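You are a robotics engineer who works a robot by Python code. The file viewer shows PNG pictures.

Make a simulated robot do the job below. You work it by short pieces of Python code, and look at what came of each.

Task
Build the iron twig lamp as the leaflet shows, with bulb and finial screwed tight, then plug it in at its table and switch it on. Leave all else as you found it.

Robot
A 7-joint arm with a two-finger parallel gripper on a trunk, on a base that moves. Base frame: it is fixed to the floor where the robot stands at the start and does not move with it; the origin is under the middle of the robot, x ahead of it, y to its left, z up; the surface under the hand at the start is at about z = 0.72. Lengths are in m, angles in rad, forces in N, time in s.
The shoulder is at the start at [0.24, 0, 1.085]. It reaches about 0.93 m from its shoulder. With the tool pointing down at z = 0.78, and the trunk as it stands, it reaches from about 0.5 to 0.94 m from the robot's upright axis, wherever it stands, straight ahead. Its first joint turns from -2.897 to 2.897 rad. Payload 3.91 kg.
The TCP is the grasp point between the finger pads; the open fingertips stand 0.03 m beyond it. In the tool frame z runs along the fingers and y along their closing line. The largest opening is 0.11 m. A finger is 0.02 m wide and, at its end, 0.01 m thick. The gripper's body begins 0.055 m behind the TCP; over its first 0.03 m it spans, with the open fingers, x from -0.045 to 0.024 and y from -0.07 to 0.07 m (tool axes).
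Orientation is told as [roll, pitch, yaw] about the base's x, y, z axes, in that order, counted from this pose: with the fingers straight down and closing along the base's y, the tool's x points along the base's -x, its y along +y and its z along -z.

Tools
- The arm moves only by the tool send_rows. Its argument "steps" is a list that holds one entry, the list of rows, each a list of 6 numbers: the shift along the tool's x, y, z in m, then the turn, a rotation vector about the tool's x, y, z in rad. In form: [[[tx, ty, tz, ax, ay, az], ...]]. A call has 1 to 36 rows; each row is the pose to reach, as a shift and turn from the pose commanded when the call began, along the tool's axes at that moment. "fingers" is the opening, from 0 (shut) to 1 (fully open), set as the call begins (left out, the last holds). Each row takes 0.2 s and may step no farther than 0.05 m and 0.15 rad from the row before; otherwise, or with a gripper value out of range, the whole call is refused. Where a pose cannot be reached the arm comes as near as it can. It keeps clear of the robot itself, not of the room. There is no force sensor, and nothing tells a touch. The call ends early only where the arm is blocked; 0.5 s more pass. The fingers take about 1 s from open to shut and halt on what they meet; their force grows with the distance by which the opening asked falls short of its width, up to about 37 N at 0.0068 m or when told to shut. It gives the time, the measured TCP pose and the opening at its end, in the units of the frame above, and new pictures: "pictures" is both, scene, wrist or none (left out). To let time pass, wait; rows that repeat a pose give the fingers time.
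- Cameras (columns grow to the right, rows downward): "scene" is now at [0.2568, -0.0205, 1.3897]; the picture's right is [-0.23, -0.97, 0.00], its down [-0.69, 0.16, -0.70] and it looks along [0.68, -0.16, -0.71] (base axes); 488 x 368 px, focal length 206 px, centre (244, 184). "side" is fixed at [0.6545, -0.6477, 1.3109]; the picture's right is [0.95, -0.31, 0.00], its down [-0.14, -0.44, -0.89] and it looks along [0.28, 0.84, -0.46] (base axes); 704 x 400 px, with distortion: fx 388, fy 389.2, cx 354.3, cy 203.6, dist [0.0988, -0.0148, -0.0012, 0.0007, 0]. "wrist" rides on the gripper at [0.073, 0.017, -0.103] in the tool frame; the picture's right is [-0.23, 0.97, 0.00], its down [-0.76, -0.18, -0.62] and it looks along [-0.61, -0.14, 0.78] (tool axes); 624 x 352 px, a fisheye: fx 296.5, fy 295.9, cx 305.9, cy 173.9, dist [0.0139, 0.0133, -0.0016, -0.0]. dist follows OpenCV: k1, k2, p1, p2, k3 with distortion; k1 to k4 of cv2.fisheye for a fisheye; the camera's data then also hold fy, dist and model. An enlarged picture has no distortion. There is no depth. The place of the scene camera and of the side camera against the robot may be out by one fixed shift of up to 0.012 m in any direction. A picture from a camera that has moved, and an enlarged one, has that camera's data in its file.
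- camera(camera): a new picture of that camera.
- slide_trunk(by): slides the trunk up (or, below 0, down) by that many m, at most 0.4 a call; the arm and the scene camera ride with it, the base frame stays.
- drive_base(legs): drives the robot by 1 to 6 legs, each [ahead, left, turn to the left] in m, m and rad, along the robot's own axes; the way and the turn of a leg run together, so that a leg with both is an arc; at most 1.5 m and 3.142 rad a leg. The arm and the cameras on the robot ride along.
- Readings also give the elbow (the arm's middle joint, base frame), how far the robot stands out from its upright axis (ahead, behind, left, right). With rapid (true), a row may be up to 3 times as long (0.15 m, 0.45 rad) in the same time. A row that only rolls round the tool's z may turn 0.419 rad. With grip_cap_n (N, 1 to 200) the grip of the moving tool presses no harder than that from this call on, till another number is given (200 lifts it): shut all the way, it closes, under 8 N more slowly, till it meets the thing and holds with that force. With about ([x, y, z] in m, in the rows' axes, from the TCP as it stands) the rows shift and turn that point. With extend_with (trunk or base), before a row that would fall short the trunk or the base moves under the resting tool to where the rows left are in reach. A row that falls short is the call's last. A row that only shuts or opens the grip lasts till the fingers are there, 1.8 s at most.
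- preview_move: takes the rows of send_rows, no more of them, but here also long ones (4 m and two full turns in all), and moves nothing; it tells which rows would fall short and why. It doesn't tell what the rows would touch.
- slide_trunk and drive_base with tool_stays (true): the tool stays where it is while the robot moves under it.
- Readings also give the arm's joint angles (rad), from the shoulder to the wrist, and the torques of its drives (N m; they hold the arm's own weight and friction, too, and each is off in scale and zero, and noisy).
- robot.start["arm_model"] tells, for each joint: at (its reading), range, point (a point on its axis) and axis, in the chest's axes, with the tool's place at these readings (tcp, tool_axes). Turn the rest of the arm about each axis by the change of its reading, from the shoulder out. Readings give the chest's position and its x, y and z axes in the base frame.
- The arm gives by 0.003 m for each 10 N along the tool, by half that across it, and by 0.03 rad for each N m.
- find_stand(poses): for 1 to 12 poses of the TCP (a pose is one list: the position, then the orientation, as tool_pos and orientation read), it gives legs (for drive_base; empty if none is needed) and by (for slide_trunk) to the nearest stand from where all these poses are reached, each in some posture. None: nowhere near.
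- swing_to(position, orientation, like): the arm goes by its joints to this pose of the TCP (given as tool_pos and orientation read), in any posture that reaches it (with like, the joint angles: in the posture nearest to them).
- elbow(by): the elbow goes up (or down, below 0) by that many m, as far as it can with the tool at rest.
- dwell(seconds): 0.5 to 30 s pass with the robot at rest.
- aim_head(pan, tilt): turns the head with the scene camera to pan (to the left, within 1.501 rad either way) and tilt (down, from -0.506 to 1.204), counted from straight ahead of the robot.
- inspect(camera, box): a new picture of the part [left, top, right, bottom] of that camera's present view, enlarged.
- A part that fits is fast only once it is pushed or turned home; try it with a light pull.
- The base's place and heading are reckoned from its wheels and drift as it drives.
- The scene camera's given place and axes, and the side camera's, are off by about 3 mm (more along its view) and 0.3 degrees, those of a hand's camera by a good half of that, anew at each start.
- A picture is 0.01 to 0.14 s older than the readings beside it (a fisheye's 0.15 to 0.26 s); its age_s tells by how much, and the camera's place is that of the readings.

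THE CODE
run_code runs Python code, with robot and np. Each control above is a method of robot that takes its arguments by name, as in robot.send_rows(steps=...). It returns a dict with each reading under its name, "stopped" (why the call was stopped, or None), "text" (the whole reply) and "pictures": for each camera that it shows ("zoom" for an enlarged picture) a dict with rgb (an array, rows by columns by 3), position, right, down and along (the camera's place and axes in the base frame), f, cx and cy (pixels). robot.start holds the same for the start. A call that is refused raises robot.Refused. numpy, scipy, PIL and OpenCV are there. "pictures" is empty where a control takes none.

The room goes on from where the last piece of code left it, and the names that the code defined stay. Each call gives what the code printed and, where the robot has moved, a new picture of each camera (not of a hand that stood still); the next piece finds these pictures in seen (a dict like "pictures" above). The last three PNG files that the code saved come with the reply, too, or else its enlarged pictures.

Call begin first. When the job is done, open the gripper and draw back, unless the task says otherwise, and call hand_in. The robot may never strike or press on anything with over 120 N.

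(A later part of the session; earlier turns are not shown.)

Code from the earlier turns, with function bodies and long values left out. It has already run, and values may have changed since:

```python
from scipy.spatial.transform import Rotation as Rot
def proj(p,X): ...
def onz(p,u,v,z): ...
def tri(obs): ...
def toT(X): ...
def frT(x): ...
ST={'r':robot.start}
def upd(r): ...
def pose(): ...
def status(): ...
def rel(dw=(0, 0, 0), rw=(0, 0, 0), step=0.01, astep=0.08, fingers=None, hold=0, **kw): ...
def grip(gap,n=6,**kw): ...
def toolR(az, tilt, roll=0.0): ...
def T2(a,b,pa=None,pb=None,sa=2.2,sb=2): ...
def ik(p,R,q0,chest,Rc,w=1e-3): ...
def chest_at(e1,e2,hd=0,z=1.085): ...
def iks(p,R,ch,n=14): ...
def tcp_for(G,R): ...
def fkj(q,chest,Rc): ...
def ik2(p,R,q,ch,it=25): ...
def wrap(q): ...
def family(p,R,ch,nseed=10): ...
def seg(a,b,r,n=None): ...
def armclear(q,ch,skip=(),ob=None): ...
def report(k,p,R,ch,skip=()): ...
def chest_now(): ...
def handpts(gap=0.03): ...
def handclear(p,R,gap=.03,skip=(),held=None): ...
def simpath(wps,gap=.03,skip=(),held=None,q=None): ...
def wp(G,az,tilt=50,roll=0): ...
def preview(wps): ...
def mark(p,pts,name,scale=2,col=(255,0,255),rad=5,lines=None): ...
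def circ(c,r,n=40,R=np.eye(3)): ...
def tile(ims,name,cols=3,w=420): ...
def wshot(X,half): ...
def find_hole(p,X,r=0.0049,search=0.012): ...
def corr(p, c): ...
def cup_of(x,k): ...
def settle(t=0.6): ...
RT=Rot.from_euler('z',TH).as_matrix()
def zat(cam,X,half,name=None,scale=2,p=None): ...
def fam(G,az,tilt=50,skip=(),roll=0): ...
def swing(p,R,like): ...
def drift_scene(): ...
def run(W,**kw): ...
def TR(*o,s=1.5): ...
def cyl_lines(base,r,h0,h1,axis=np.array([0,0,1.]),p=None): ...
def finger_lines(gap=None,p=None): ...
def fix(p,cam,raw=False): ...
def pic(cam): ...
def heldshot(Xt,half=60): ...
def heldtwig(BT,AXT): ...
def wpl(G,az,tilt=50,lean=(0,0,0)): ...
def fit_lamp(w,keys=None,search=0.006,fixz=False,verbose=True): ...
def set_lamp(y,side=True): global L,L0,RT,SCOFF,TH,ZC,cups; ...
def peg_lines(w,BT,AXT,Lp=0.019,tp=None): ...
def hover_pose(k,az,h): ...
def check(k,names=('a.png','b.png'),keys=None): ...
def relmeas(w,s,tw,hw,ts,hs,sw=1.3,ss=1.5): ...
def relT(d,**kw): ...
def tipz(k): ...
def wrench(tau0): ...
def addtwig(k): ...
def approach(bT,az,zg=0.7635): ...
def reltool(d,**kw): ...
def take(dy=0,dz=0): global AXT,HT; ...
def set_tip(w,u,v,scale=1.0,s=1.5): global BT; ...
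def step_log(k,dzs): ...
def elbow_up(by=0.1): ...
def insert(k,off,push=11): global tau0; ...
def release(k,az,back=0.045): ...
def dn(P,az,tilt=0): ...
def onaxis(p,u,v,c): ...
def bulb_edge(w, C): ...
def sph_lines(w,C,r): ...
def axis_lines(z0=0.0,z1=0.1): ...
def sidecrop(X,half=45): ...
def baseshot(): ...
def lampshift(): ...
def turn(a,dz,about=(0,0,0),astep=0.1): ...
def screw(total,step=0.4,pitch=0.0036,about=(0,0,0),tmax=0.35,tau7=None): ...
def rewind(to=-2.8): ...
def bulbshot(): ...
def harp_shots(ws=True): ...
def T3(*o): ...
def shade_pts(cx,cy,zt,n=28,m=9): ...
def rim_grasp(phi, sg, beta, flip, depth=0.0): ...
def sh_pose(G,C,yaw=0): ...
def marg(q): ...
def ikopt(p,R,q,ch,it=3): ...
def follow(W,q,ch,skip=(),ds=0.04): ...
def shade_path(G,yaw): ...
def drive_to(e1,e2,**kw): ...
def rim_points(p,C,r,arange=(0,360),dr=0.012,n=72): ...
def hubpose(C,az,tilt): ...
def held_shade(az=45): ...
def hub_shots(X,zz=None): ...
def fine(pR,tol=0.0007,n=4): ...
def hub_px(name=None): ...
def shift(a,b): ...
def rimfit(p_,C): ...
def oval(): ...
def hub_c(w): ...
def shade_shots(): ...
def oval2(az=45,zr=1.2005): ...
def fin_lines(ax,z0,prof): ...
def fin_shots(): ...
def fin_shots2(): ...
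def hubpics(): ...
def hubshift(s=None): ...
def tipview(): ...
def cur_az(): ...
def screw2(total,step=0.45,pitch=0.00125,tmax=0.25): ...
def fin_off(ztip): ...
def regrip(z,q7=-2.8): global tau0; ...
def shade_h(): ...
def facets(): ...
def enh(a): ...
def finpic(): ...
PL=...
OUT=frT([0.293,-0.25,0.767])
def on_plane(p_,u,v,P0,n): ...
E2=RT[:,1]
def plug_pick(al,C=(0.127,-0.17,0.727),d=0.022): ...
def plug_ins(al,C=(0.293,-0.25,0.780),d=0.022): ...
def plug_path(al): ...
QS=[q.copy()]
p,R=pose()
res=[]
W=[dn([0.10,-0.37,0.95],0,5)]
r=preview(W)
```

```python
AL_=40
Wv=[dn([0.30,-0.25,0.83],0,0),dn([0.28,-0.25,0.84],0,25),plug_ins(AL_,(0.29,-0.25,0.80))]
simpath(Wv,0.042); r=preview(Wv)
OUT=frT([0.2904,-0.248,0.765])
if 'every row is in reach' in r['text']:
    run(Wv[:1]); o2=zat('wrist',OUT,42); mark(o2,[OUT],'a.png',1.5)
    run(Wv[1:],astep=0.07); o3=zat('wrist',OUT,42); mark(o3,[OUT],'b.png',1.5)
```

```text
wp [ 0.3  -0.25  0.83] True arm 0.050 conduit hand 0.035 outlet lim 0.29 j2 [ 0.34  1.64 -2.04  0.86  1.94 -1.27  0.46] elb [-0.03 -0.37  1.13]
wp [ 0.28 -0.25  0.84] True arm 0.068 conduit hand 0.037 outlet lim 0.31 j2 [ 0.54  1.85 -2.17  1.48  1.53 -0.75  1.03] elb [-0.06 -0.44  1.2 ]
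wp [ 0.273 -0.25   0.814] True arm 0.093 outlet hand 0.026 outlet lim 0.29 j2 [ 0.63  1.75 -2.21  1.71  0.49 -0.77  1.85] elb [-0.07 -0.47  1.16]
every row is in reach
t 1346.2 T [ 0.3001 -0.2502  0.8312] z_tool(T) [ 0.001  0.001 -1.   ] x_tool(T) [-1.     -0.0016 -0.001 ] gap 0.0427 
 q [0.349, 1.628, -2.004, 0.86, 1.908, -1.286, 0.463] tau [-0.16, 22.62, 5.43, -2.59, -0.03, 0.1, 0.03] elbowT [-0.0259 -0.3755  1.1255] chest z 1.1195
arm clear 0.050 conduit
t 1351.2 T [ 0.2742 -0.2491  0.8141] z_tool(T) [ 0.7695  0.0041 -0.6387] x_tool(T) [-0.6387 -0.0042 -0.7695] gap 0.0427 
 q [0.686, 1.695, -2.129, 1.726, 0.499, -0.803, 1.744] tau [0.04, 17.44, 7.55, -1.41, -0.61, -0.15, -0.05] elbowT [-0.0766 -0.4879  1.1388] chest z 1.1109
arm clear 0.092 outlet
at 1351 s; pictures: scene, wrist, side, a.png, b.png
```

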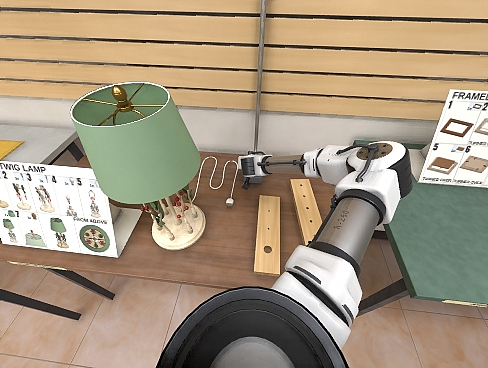

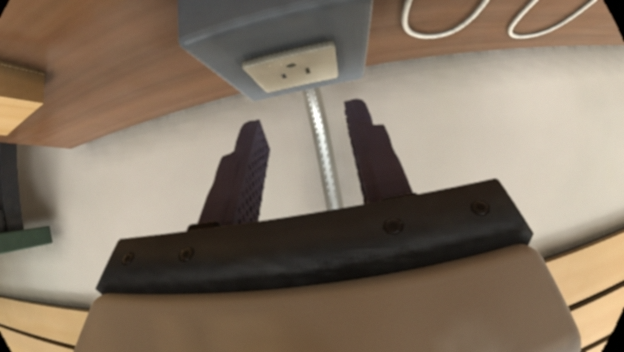

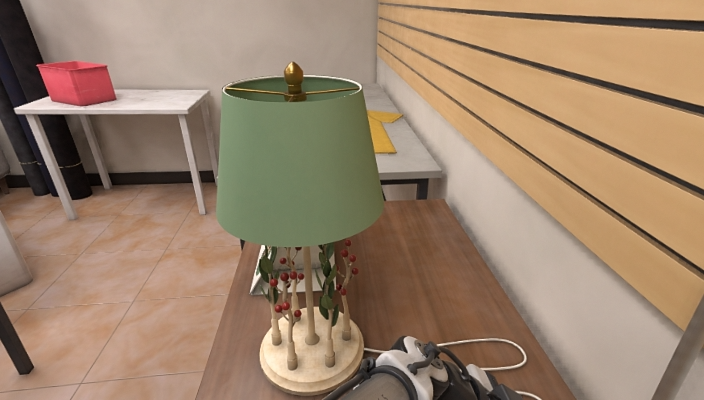

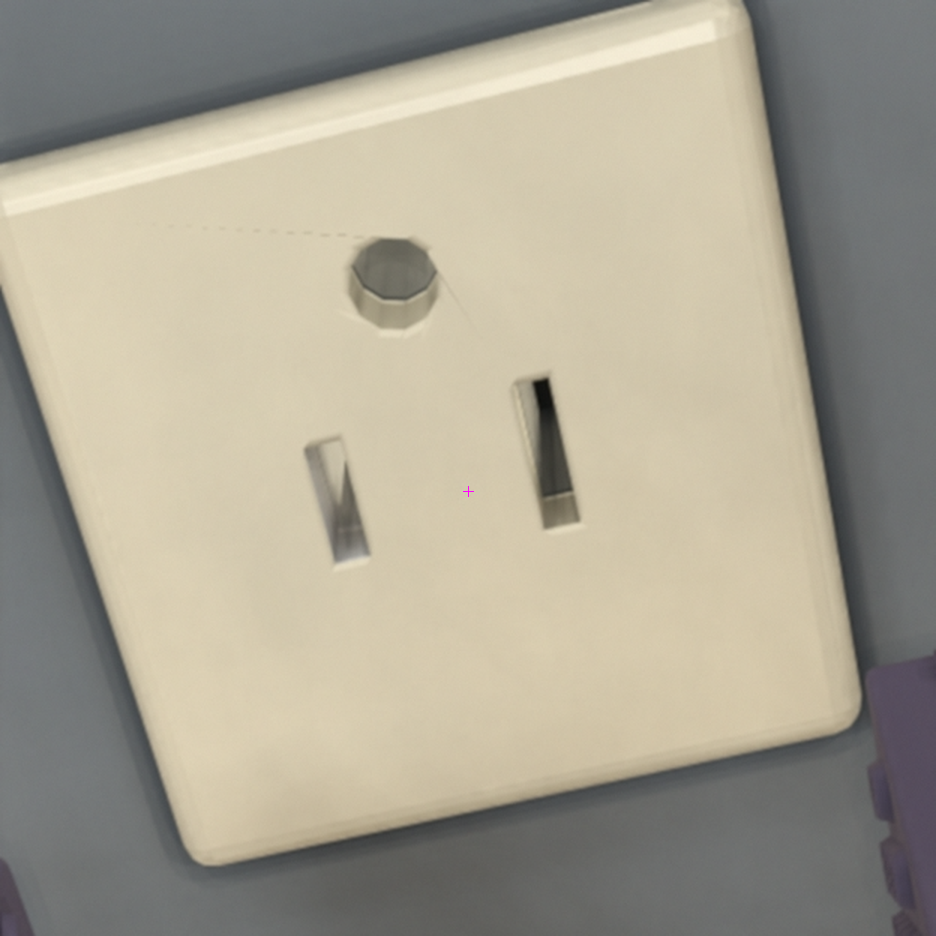

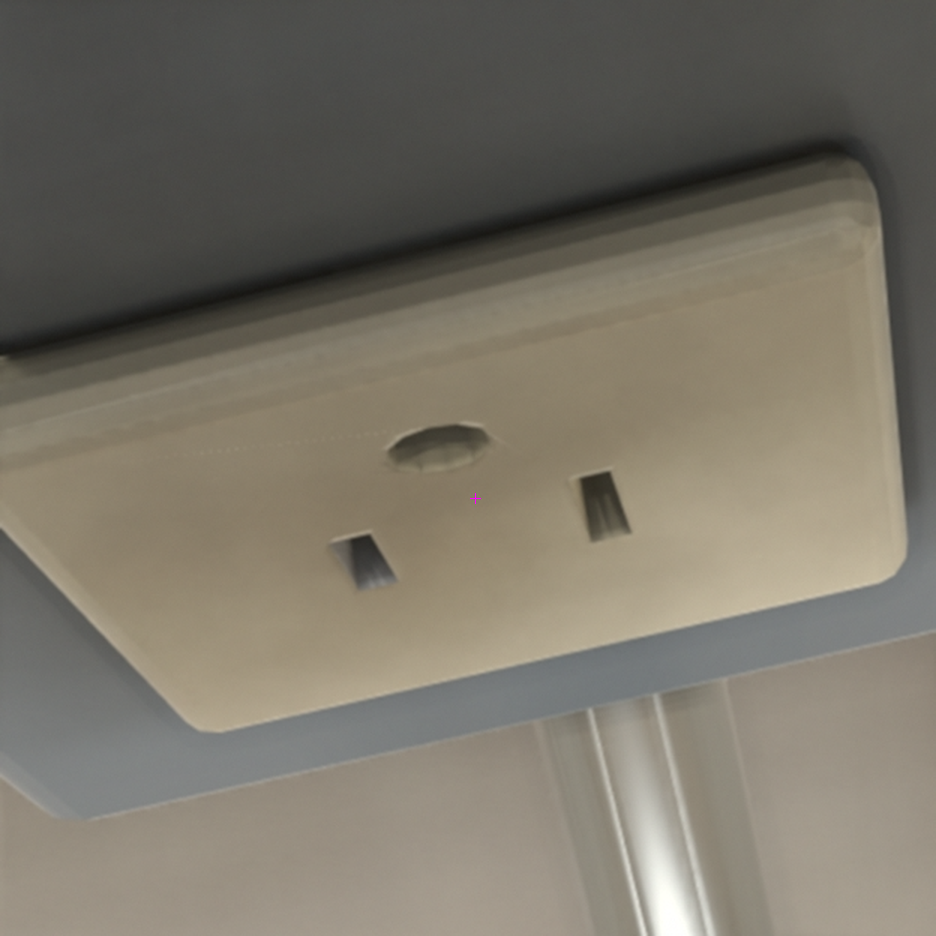

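```python
c2=[(304,446),(341,437),(371,556),(335,566),(513,382),(549,373),(581,522),(544,530)]
c3=[(330,543),(371,533),(398,581),(358,591),(571,480),(611,471),(632,533),(592,543)]
SL=[]
for a_,b_ in zip(c2,c3):
    X,e=T3((o2,*a_,1.5),(o3,*b_,1.5)); SL.append(toT(X)); print(toT(X),e)
SL=np.array(SL); SC=SL.mean(0); print('centre',SC,'right',SL[:4].mean(0),'left',SL[4:].mean(0))
P2=np.array([toT(onz(o2,u/1.5,v/1.5,SC[2])) for u,v in c2]); d=P2[4:].mean(0)-P2[:4].mean(0); print(P2.mean(0),d,'yaw',np.degrees(np.arctan2(-d[0],d[1])))
W=[dn([0.24,-0.24,0.85],0,20),dn([0.16,-0.20,0.84],0,-15),plug_pick(AL_,(0.122,-0.17,0.80))]
simpath(W,0.042); r=preview(W+[plug_pick(AL_,(0.122,-0.17,0.73))])
if 'every row is in reach' in r['text']:
    run(W,astep=0.08); g3=zat('wrist',PL,48); mark(g3,[PL],'a.png',1.5)
```

```text
[ 0.2846 -0.2556  0.7679] [0.0007, 0.0007]
[ 0.2845 -0.2535  0.7679] [0.0007, 0.0007]
[ 0.2919 -0.2536  0.7678] [0.0007, 0.0007]
[ 0.292  -0.2558  0.7678] [0.0007, 0.0007]
[ 0.2837 -0.2431  0.768 ] [0.0007, 0.0007]
[ 0.2836 -0.2411  0.768 ] [0.0006, 0.0006]
[ 0.2926 -0.2411  0.7678] [0.0006, 0.0006]
[ 0.2926 -0.2433  0.7678] [0.0007, 0.0007]
centre [ 0.2882 -0.2484  0.7679] right [ 0.2882 -0.2546  0.7678] left [ 0.2881 -0.2422  0.7679]
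[ 0.2881 -0.249   0.7679] [-0.0001  0.0125  0.    ] yaw 0.26666163839680634
wp [ 0.24 -0.24  0.85] True arm 0.094 shade hand 0.030 outlet lim 0.25 j2 [ 0.59  1.91 -2.12  1.6   1.6  -0.83  1.03] elb [-0.07 -0.45  1.21]
wp [ 0.16 -0.2   0.84] True arm 0.101 shade hand 0.058 outlet lim 0.27 j2 [ 0.47  1.78 -2.05  1.38  2.09 -1.35  0.74] elb [-0.04 -0.42  1.17]
wp [ 0.136 -0.17   0.817] True arm 0.101 conduit hand 0.071 table lim 0.25 j6 [ 0.26  1.59 -2.07  0.97  2.29 -1.75  0.61] elb [-0.02 -0.35  1.1 ]
every row is in reach
t 1357.2 T [ 0.1378 -0.1706  0.8179] z_tool(T) [-0.6381  0.0018 -0.77  ] x_tool(T) [-0.77    0.0034  0.6381] gap 0.0427 
 q [0.286, 1.557, -1.986, 0.972, 2.217, -1.784, 0.635] tau [-0.04, 21.22, 6.0, -1.5, 0.38, -0.54, 0.0] elbowT [-0.0201 -0.3554  1.0916] chest z 1.1093
arm clear 0.098 conduit
at 1357 s; pictures: scene, wrist, side, a.png
```

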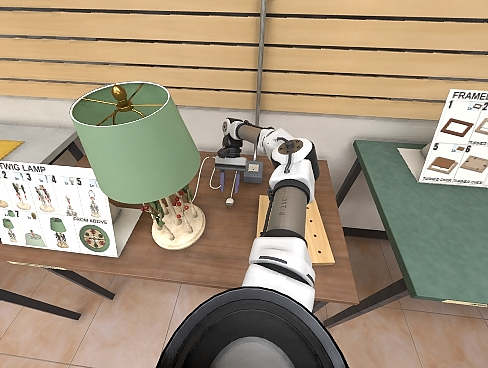

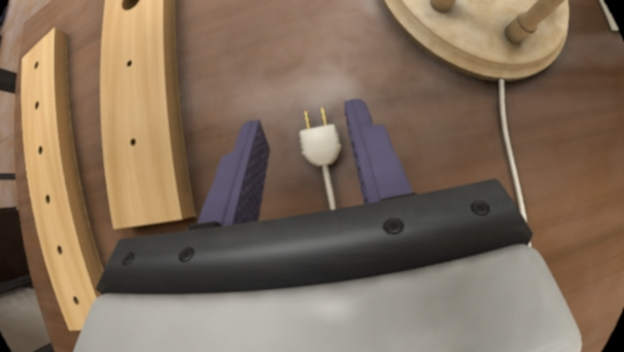

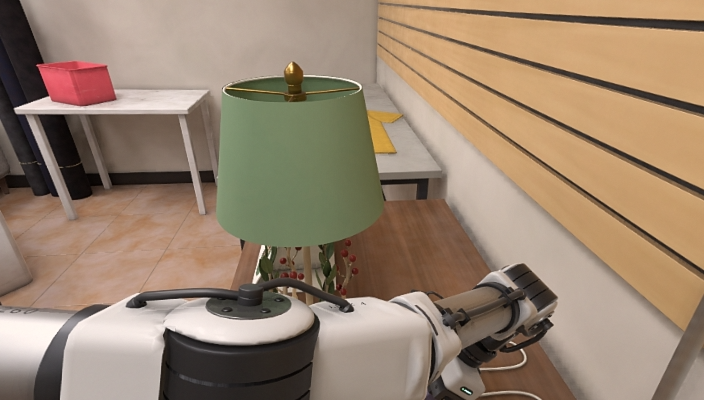

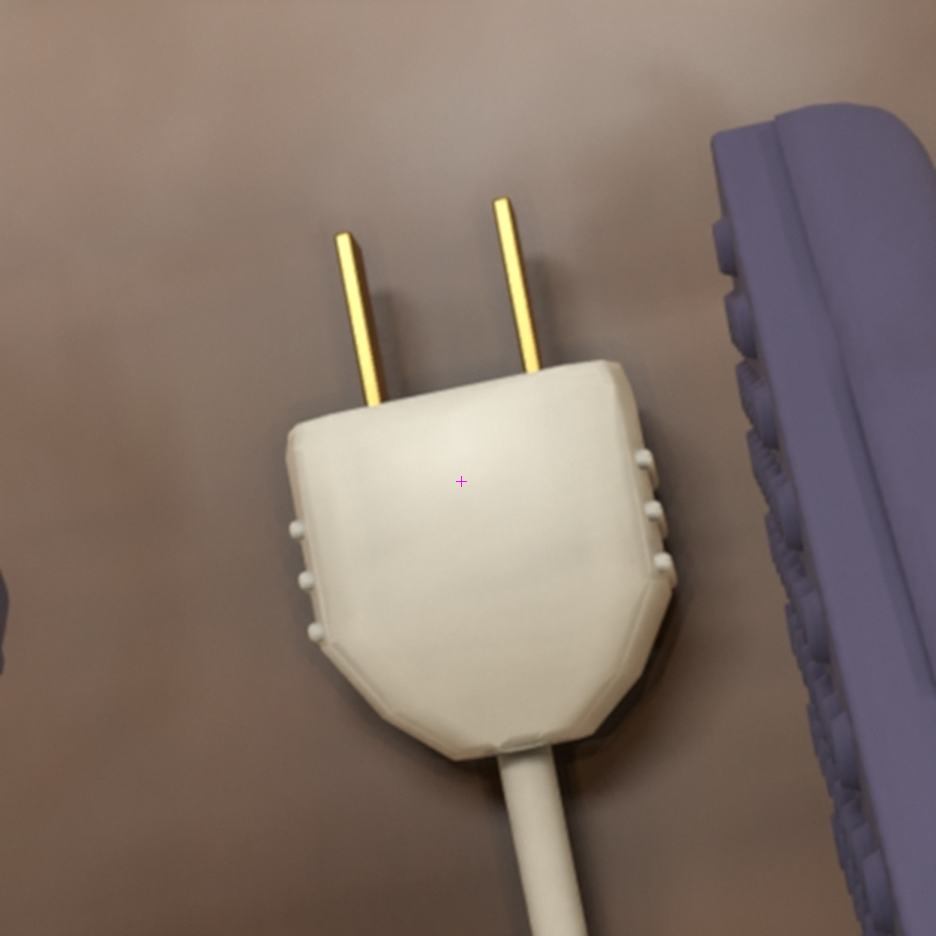

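```python
Wq=[plug_pick(AL_,(0.10,-0.245,0.775))]
simpath(Wq,0.042); run(Wq); g4=zat('wrist',PL,50); mark(g4,[PL],'a.png',1.5)
for nm,uv,z_ in (('tipR',(344,235),.7292),('tipL',(502,199),.7292),('rootR',(373,404),.7292),('rootL',(532,371),.7292),('cR',(290,430),.731),('cL',(620,363),.731),('tR',(322,645),.731),('tL',(672,585),.731),('rear',(525,745),.731)):
    print(nm,toT(onz(g3,uv[0]/1.5,uv[1]/1.5,z_)))
```

```text
wp [ 0.114 -0.245  0.792] True arm 0.087 outlet hand 0.046 table lim 0.24 j6 [ 0.47  1.56 -2.03  1.15  2.17 -1.72  0.59] elb [-0.04 -0.42  1.09]
t 1358.7 T [ 0.1144 -0.2442  0.7926] z_tool(T) [-0.6465 -0.0063 -0.7629] x_tool(T) [-0.7629 -0.0027  0.6465] gap 0.0427 
 q [0.457, 1.573, -2.04, 1.14, 2.182, -1.731, 0.586] tau [-0.42, 20.09, 6.46, -2.08, 0.46, -0.61, 0.05] elbowT [-0.0381 -0.4158  1.0898] chest z 1.1045
arm clear 0.087 outlet
tipR [ 0.0939 -0.1756  0.7292]
tipL [ 0.0938 -0.1629  0.7292]
rootR [ 0.1075 -0.1758  0.7292]
rootL [ 0.1075 -0.1631  0.7292]
cR [ 0.1084 -0.1824  0.731 ]
cL [ 0.1086 -0.1562  0.731 ]
tR [ 0.1255 -0.183   0.731 ]
tL [ 0.1263 -0.1555  0.731 ]
rear [ 0.1362 -0.1688  0.731 ]
at 1359 s; pictures: scene, wrist, side, a.png
```

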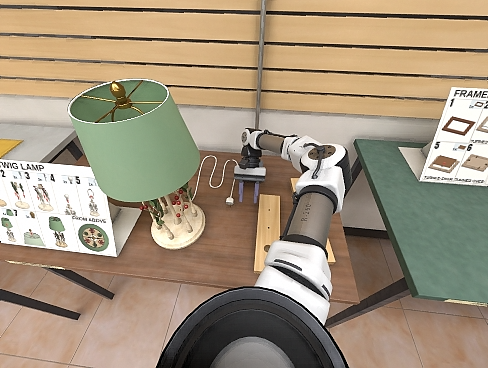

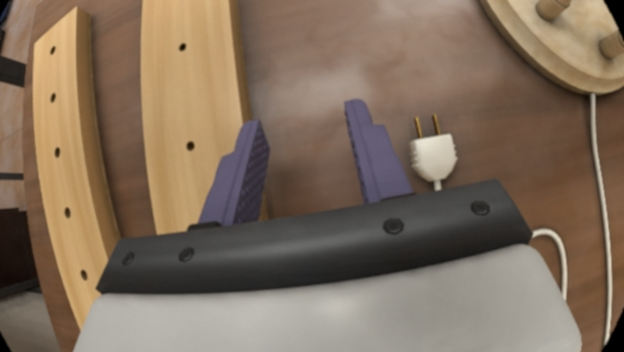

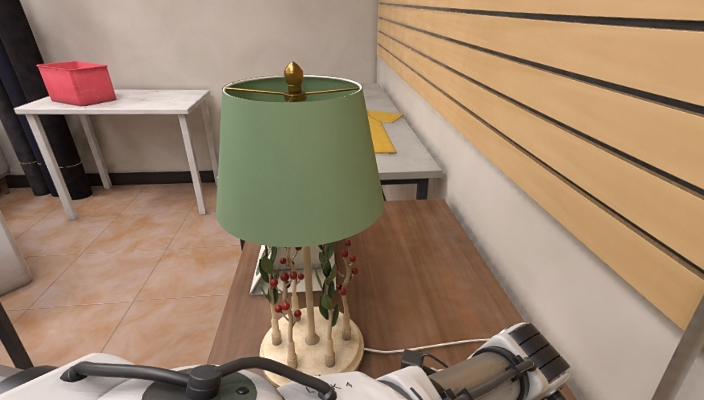

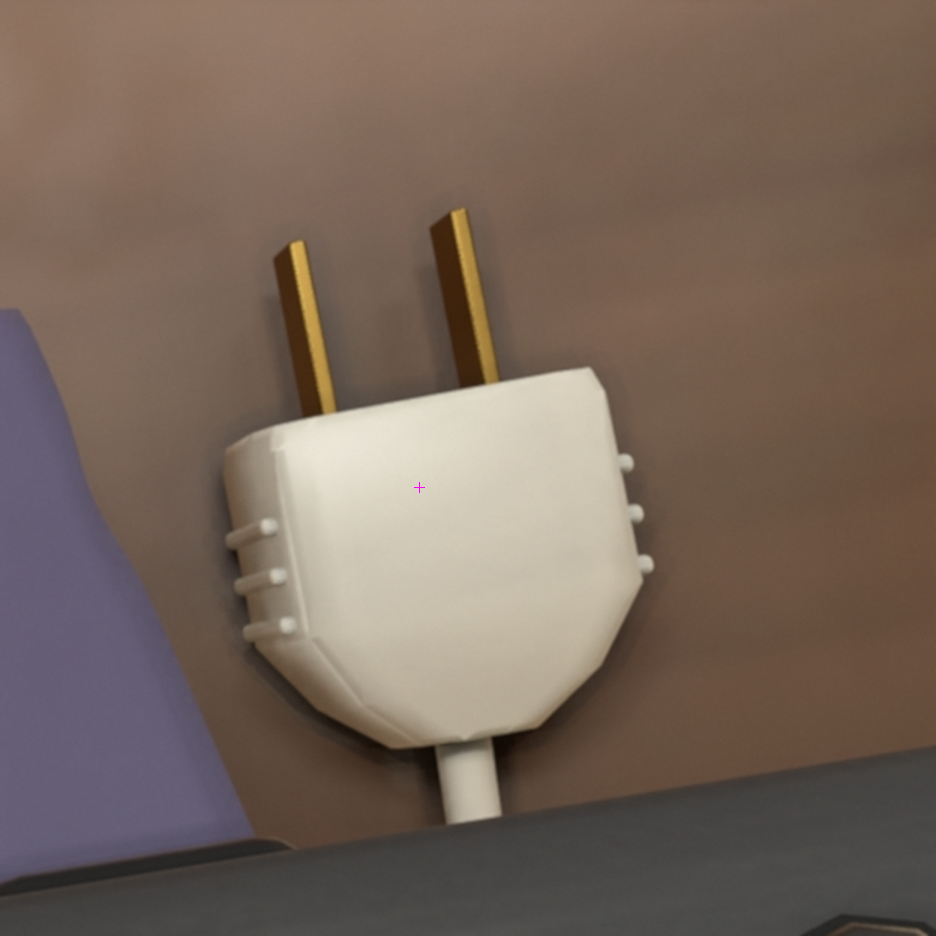

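```python
PP={}
for nm,a_,b_ in (('tipR',(344,235),(297,242)),('tipL',(502,199),(458,210)),('rib1R',(296,529),(269,526)),('rib3R',(315,632),(287,626)),('rib1L',(643,458),(626,462)),('rib3L',(662,562),(646,564))):
    X,e=T3((g3,*a_,1.5),(g4,*b_,1.5)); PP[nm]=toT(X); print(nm,toT(X),e)
X=frT(PP['rib1R']); B=on_plane(g4,230/1.5,541/1.5,X,E2); print('rib bottom',toT(B))
X=frT(PP['tipR']-[0,0.00075,0]); B=on_plane(g4,274/1.5,260/1.5,X,E2); print('blade bottom',toT(B))
X=frT(PP['tipL']-[0,0.00075,0]); B=on_plane(g4,431/1.5,229/1.5,X,E2); print('blade bottom',toT(B))
```

```text
tipR [ 0.0935 -0.1756  0.729 ] [0.0003, 0.0003]
tipL [ 0.0934 -0.1629  0.7291] [0.0003, 0.0003]
rib1R [ 0.1163 -0.183   0.7335] [0.0002, 0.0002]
rib3R [ 0.1245 -0.183   0.7333] [0.0002, 0.0002]
rib1L [ 0.1164 -0.1557  0.7339] [0.0002, 0.0002]
rib3L [ 0.1245 -0.1558  0.734 ] [0.0002, 0.0002]
rib bottom [ 0.1161 -0.183   0.7189]
blade bottom [ 0.0935 -0.1764  0.7243]
blade bottom [ 0.0935 -0.1636  0.7245]
at 1359 s; pictures: none, as the robot has not moved
```

```python
Rp=toolR(-0.5,-AL_); Tp=np.array([0.1371,-0.1693,0.7495])
W=[(frT(Tp+[0,0,0.045]),Rp),(frT(Tp+[0,0,0.008]),Rp)]
simpath(W,0.042); run(W[:1]); run(W[1:],step=0.01); fine(W[1],tol=0.0006,n=2)
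tau0=np.array(ST['r']['joint torques'])
for i in range(8):
    dz=Tp[2]-pose()[0][2]
    if dz>-0.0006: break
    relT([0,0,max(dz,-0.0025)]); F=wrench(tau0); print(toT(pose()[0]),F)
    if F[2]>5: break
def plug_shots():
    p,R=pose(); g=ST['r']['finger_gap']/2
    cor=[p+R@np.array([x,y,0.03]) for x in (-.01,.01) for y in (-g,g)]
    w=zat('wrist',p+R@np.array([0.012,0,0.03]),70); mark(w,cor+[frT(PP['tipR']),frT(PP['tipL'])],'a.png',1.5)
    c=zat('scene',p+R@np.array([0,0,0.025]),14,'b.png',2)
    return w,c
g5,c=plug_shots(); status()
```

```text
wp [ 0.137 -0.169  0.795] True arm 0.084 outlet hand 0.047 table lim 0.24 j6 [ 0.27  1.53 -2.01  0.94  2.22 -1.77  0.62] elb [-0.02 -0.35  1.08]
wp [ 0.137 -0.169  0.758] True arm 0.058 outlet hand 0.012 table lim 0.25 j6 [ 0.23  1.47 -2.03  0.86  2.19 -1.74  0.57] elb [-0.02 -0.33  1.05]
t 1360.4 T [ 0.1354 -0.1708  0.793 ] z_tool(T) [-0.645   0.005  -0.7642] x_tool(T) [-0.7641  0.0095  0.645 ] gap 0.0427 
 q [0.272, 1.559, -2.026, 0.96, 2.25, -1.766, 0.625] tau [-0.77, 20.74, 5.85, -2.59, 0.36, -0.65, -0.08] elbowT [-0.0223 -0.3495  1.0756] chest z 1.0934
arm clear 0.087 outlet
t 1362.2 T [ 0.1383 -0.1684  0.7574] z_tool(T) [-0.6411  0.0131 -0.7674] x_tool(T) [-0.7674  0.0049  0.6412] gap 0.0427 
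 q [0.244, 1.489, -2.028, 0.887, 2.206, -1.74, 0.585] tau [-0.34, 21.61, 5.33, -1.83, 0.39, -0.59, 0.02] elbowT [-0.0207 -0.3408  1.0472] chest z 1.0934
arm clear 0.057 outlet
fine err [-0.0005  0.0003 -0.0002]
[ 0.1377 -0.17    0.7555] [ 1.0747  0.1134 -0.593 ]
[ 0.1366 -0.1694  0.7523] [ 1.3831  0.3559 -1.5901]
[ 0.1374 -0.1696  0.7506] [ 2.5312  1.1674 -2.2773]
[ 0.1379 -0.1704  0.7498] [ 2.3432  1.0188 -1.5687]
t 1368.6 T [ 0.1379 -0.1704  0.7498] z_tool(T) [-0.6411  0.0111 -0.7674] x_tool(T) [-0.7674  0.0049  0.6412] gap 0.0427 
 q [0.243, 1.473, -2.028, 0.876, 2.196, -1.735, 0.578] tau [-0.05, 20.88, 5.55, -1.6, 0.33, -0.49, 0.02] elbowT [-0.0237 -0.3377  1.0456] chest z 1.0934
at 1369 s; pictures: scene, wrist, side, a.png, b.png
```

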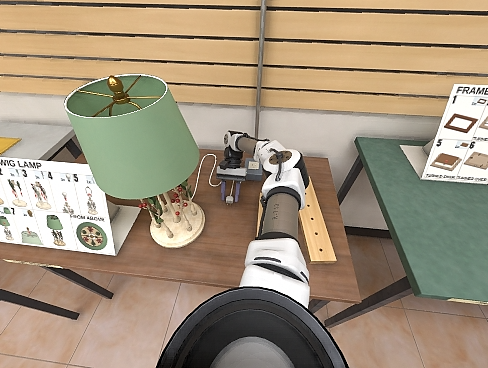

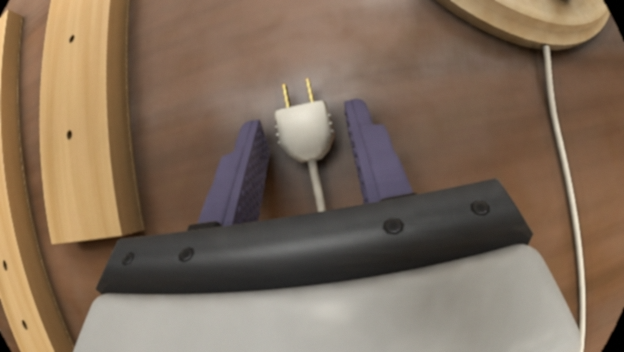

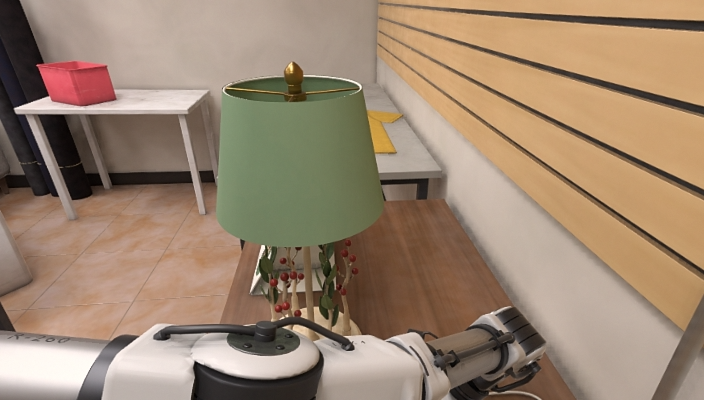

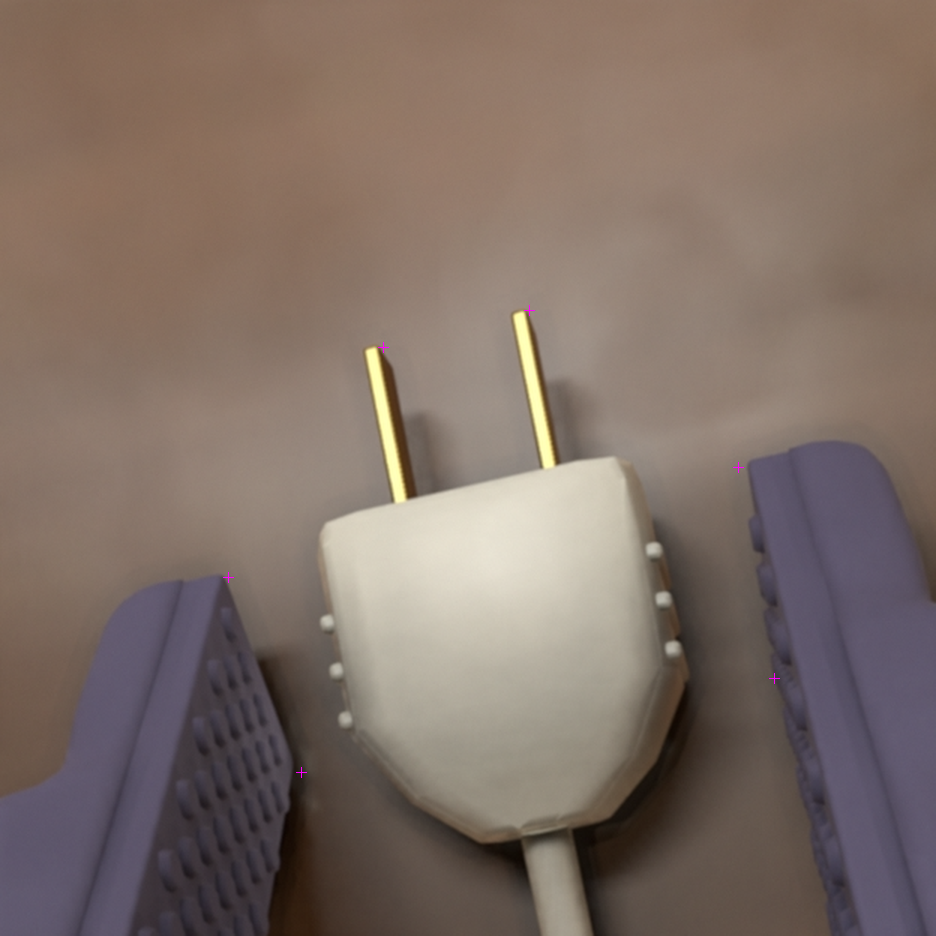

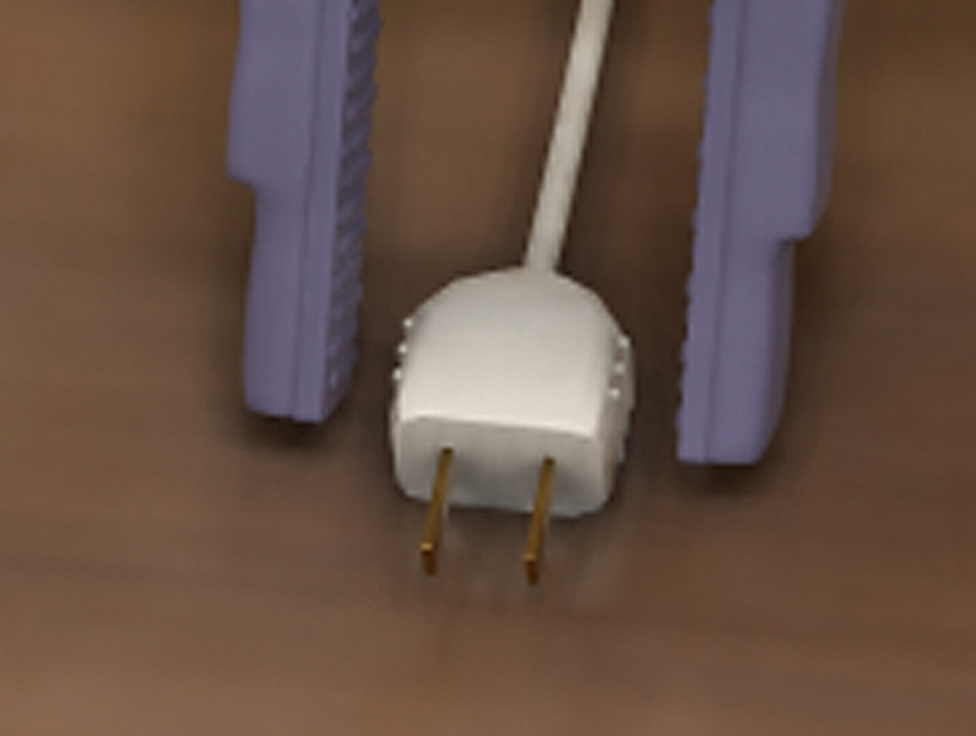

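```python
relT([-0.0012,0,-0.0003]); print(toT(pose()[0]),wrench(tau0))
grip(0.033,4); grip(0,7); settle(); status(); print(wrench(tau0))
g6,c=plug_shots(); PG=pose()
relT([0,0,0.012],step=0.004); status()
p,R=pose(); g7=zat('wrist',p+R@np.array([0.012,0,0.03]),70,'c.png',1.5)
```

```text
[ 0.1354 -0.1689  0.75  ] [-0.9457 -0.5345  4.2169]
t 1373.8 T [ 0.1355 -0.1694  0.7495] z_tool(T) [-0.6411  0.0067 -0.7674] x_tool(T) [-0.7674  0.008   0.6412] gap 0.0259 
 q [0.241, 1.473, -2.028, 0.88, 2.194, -1.737, 0.585] tau [-0.74, 19.82, 4.57, -1.63, 0.29, -0.2, 0.01] elbowT [-0.0232 -0.3378  1.0446] chest z 1.0934
[1.0911 0.0637 1.9664]
t 1375.4 T [ 0.135  -0.1696  0.762 ] z_tool(T) [-0.6396  0.0054 -0.7687] x_tool(T) [-0.7687  0.0065  0.6396] gap 0.0259 
 q [0.253, 1.504, -2.042, 0.913, 2.22, -1.733, 0.595] tau [-0.2, 21.01, 5.81, -2.01, 0.38, -0.58, -0.04] elbowT [-0.0205 -0.3428  1.0535] chest z 1.0929
at 1375 s; pictures: scene, wrist, side, a.png, b.png, c.png
```

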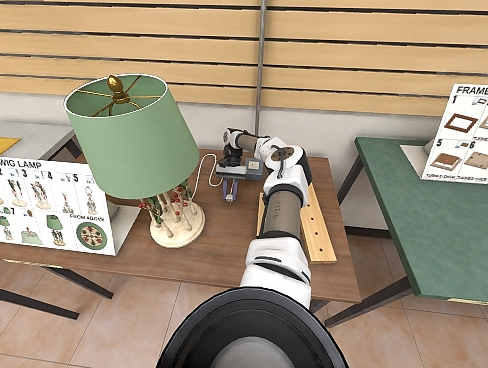

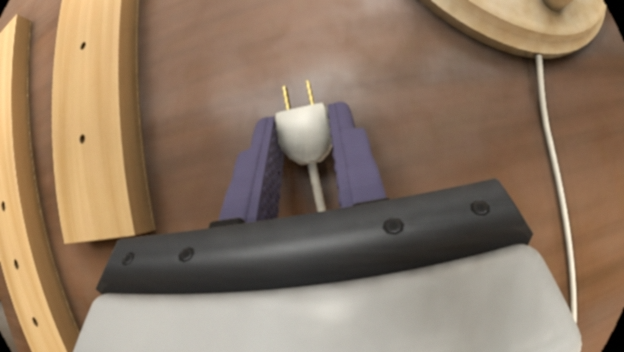

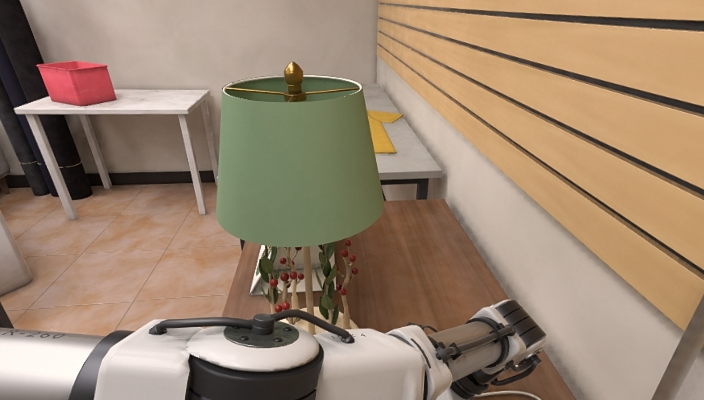

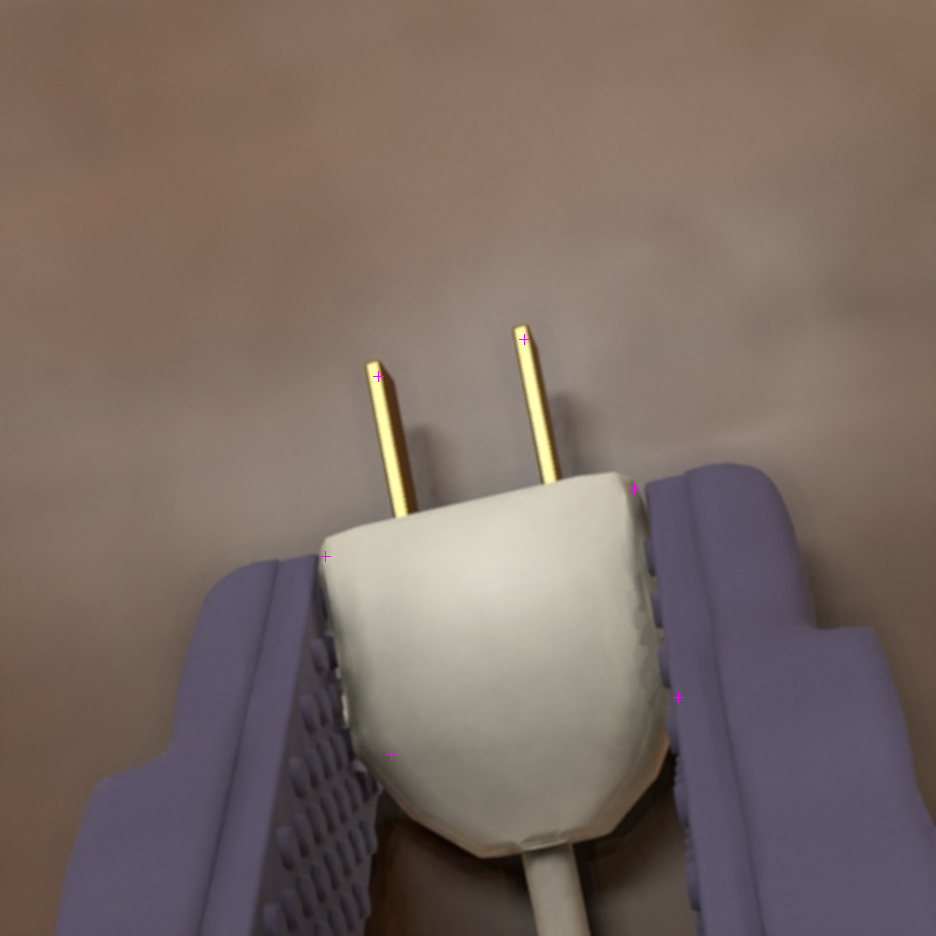

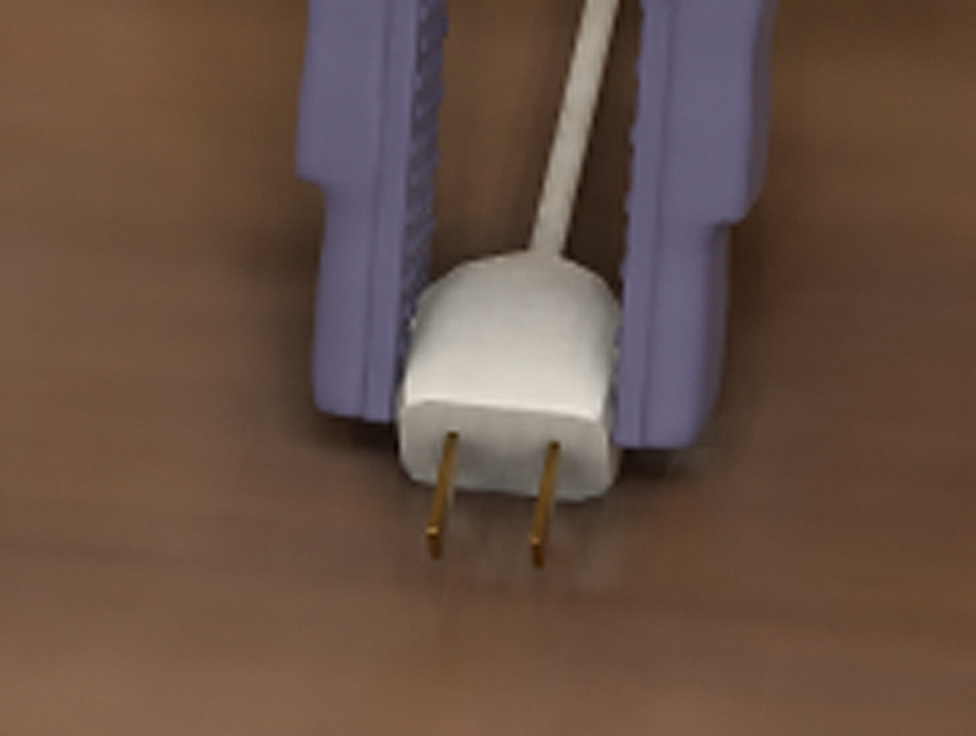

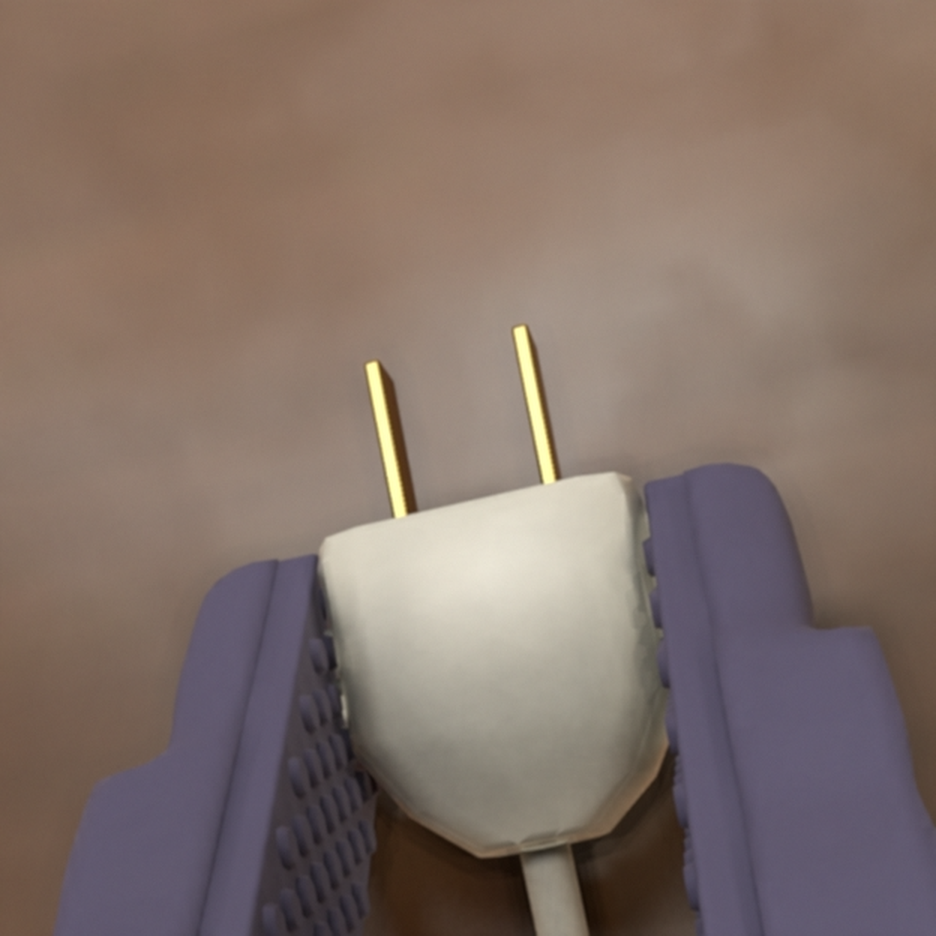

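```python
pg,Rg=PG
tR=onz(g6,373/1.5,362/1.5,0.729); tL=onz(g6,521/1.5,326/1.5,0.729); rR=onz(g6,401/1.5,516/1.5,0.729); rL=onz(g6,548/1.5,482/1.5,0.729)
print(toT(tR),toT(tL),toT(rR),toT(rL))
a_w=(tR+tL-rR-rL); a_w/=np.linalg.norm(a_w); n_w=np.array([0,0,1.]); s_w=np.cross(a_w,n_w); print('a',a_w@RT,'s',s_w@RT,(tL-tR)@RT)
TIPC=Rg.T@((tR+tL)/2-[0,0,0.0029]-pg); PF=Rg.T@np.c_[a_w,n_w,s_w]; print(TIPC,PF)
def plug_at(C,yaw=0.27,pitch=0,roll=0):
    # blade tips' centre at C (table frame), blades straight down
    Wd=RT@Rot.from_euler('zyx',np.radians([yaw,pitch,roll])).as_matrix()@np.array([[0,0,-1],[-1,0,0],[0,1,0]],float).T
    R=Wd@PF.T; return frT(C)-R@TIPC,R
SC=np.array([0.2881,-0.2485,0.767])
W=[(frT([0.14,-0.18,0.82]),Rg),(frT([0.19,-0.22,0.86]),toolR(0,5)),plug_at(SC+[-0.01,0,0.035])]
print(np.linalg.det(W[-1][1]))
simpath(W+[plug_at(SC)],0.026); r=preview(W+[plug_at(SC-[0,0,0.015])])
if 'every row is in reach' in r['text']:
    run(W,step=0.015,astep=0.07)
def ins_shots(half=42):
    p,R=pose(); T_=p+R@TIPC; print('tips',toT(T_),'axis',RT.T@R@PF[:,0],'side',RT.T@R@PF[:,2])
    w=zat('wrist',(T_+frT(SC))/2,half); 
    pts=[T_+R@PF@np.array([0,n_,s_]) for n_ in (.0029,-.0029) for s_ in (.00635,-.00635)]
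    mark(w,pts+[frT(SC+[0,s_,0]) for s_ in (.00635,-.00635)],'a.png',1.5); return w
w=ins_shots(60); c=zat('scene',frT(SC+[-.05,0.05,0]),50,'b.png',2)
```

```text
[ 0.0922 -0.1758  0.729 ] [ 0.0922 -0.163   0.729 ] [ 0.1055 -0.1759  0.729 ] [ 0.1055 -0.1632  0.729 ]
a [-0.9999  0.0125  0.    ] s [0.0125 0.9999 0.    ] [-0.      0.0128  0.    ]
[ 0.0183 -0.0005  0.0458] [[ 0.7674  0.6412 -0.0016]
 [ 0.0021  0.      1.    ]
 [ 0.6412 -0.7674 -0.0013]]
1.0000000000000002
wp [ 0.14 -0.18  0.82] True arm 0.071 outlet hand 0.029 table lim 0.21 j6 [ 0.3   1.6  -2.01  0.99  2.26 -1.79  0.63] elb [-0.02 -0.36  1.09]
wp [ 0.19 -0.22  0.86] True arm 0.092 shade hand 0.077 table lim 0.27 j2 [ 0.6   1.9  -1.99  1.59  1.84 -1.11  0.89] elb [-0.07 -0.45  1.19]
wp [ 0.255 -0.248  0.845] True arm 0.075 shade hand 0.058 outlet lim 0.20 j2 [ 0.71  1.85 -2.12  1.85  0.59 -0.81  1.78] elb [-0.09 -0.49  1.17]
wp [ 0.265 -0.248  0.81 ] True arm 0.094 outlet hand 0.023 outlet lim 0.36 j2 [ 0.68  1.77 -2.15  1.78  0.53 -0.8   1.79] elb [-0.08 -0.48  1.14]
every row is in reach
t 1382.7 T [ 0.2551 -0.2471  0.8451] z_tool(T) [ 0.7662  0.0046 -0.6425] x_tool(T) [-0.6425 -0.0055 -0.7663] gap 0.0259 
 q [0.756, 1.744, -2.03, 1.843, 0.585, -0.874, 1.662] tau [-0.31, 17.46, 8.21, -1.65, -0.71, -0.03, -0.03] elbowT [-0.0893 -0.5059  1.1438] chest z 1.0958
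arm clear 0.085 shade
tips [ 0.2784 -0.2475  0.8017] axis [-0.0018  0.0008 -1.    ] side [-0.007   1.      0.0008]
at 1383 s; pictures: scene, wrist, side, a.png, b.png
```

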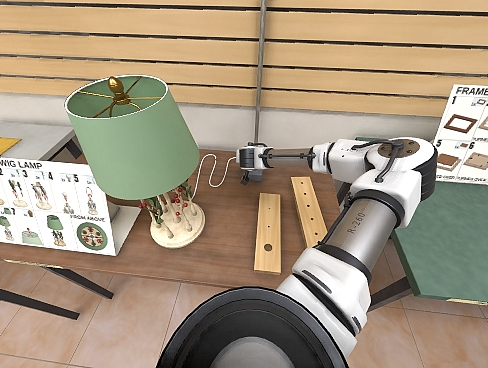

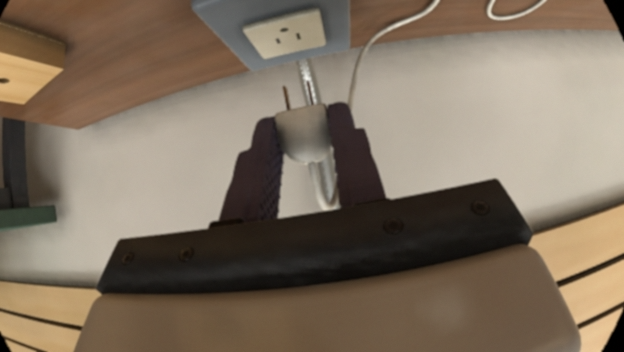

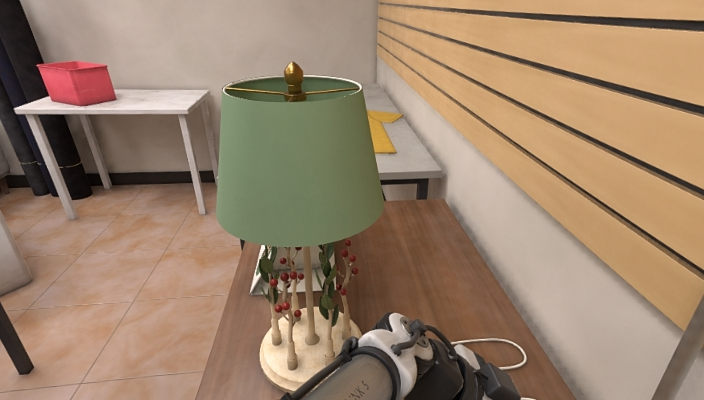

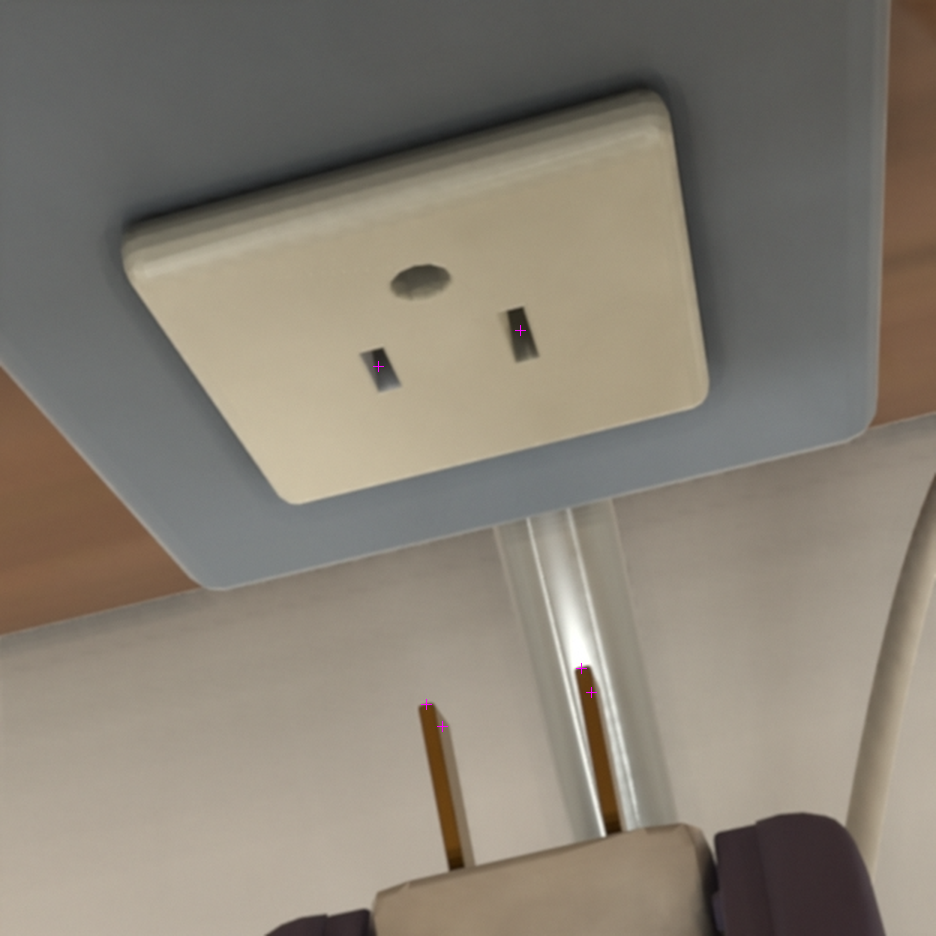

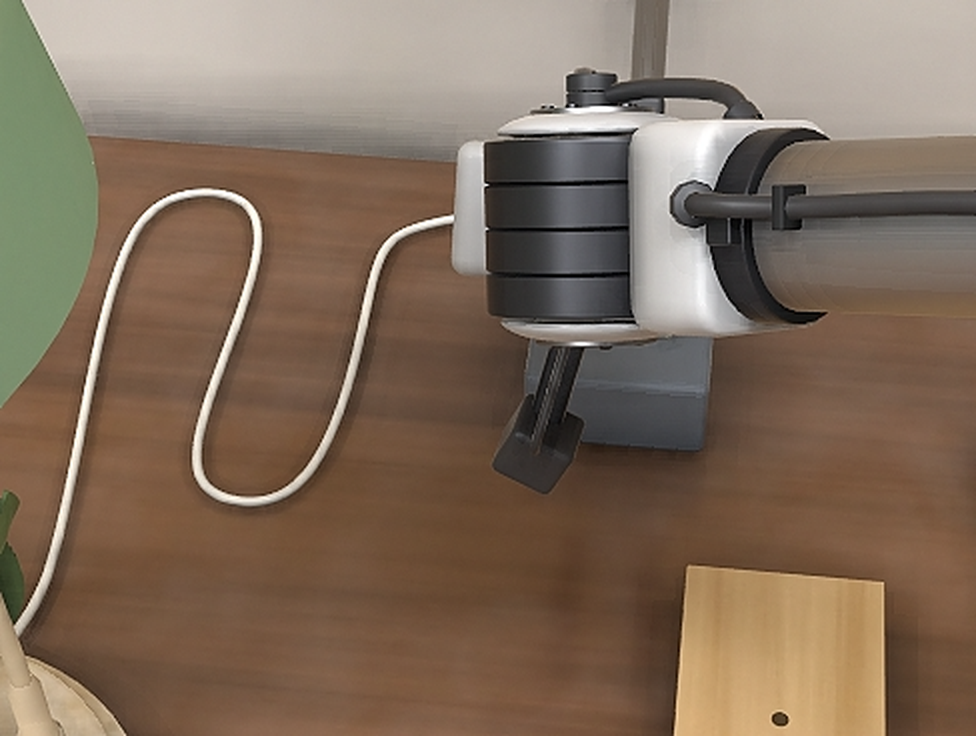

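```python
run([plug_at(SC+[0,0,0.012])],step=0.008); tg=plug_at(SC+[0,0,0.0035]); run([tg],step=0.004); fine(tg,tol=0.0005,n=3)
w=ins_shots(30)
```

```text
t 1384.5 T [ 0.2635 -0.2466  0.8217] z_tool(T) [ 0.7662  0.0046 -0.6425] x_tool(T) [-0.6425 -0.0055 -0.7663] gap 0.0259 
 q [0.737, 1.688, -2.047, 1.785, 0.545, -0.86, 1.655] tau [-0.22, 17.61, 8.17, -1.33, -0.73, -0.03, -0.04] elbowT [-0.0877 -0.503   1.123 ] chest z 1.0958
arm clear 0.099 shade
t 1386.1 T [ 0.2658 -0.2492  0.8136] z_tool(T) [ 0.7733  0.0028 -0.6341] x_tool(T) [-0.634  -0.0048 -0.7733] gap 0.0259 
 q [0.74, 1.665, -2.053, 1.777, 0.511, -0.859, 1.662] tau [-0.27, 17.61, 8.45, -1.23, -0.69, -0.04, -0.02] elbowT [-0.0896 -0.5019  1.1093] chest z 1.0958
arm clear 0.096 outlet
fine err [-0.0001  0.0002 -0.0002]
tips [ 0.2886 -0.2487  0.771 ] axis [ 0.0092  0.0002 -1.    ] side [-0.0053  1.      0.0002]
at 1387 s; pictures: scene, wrist, side, a.png
```

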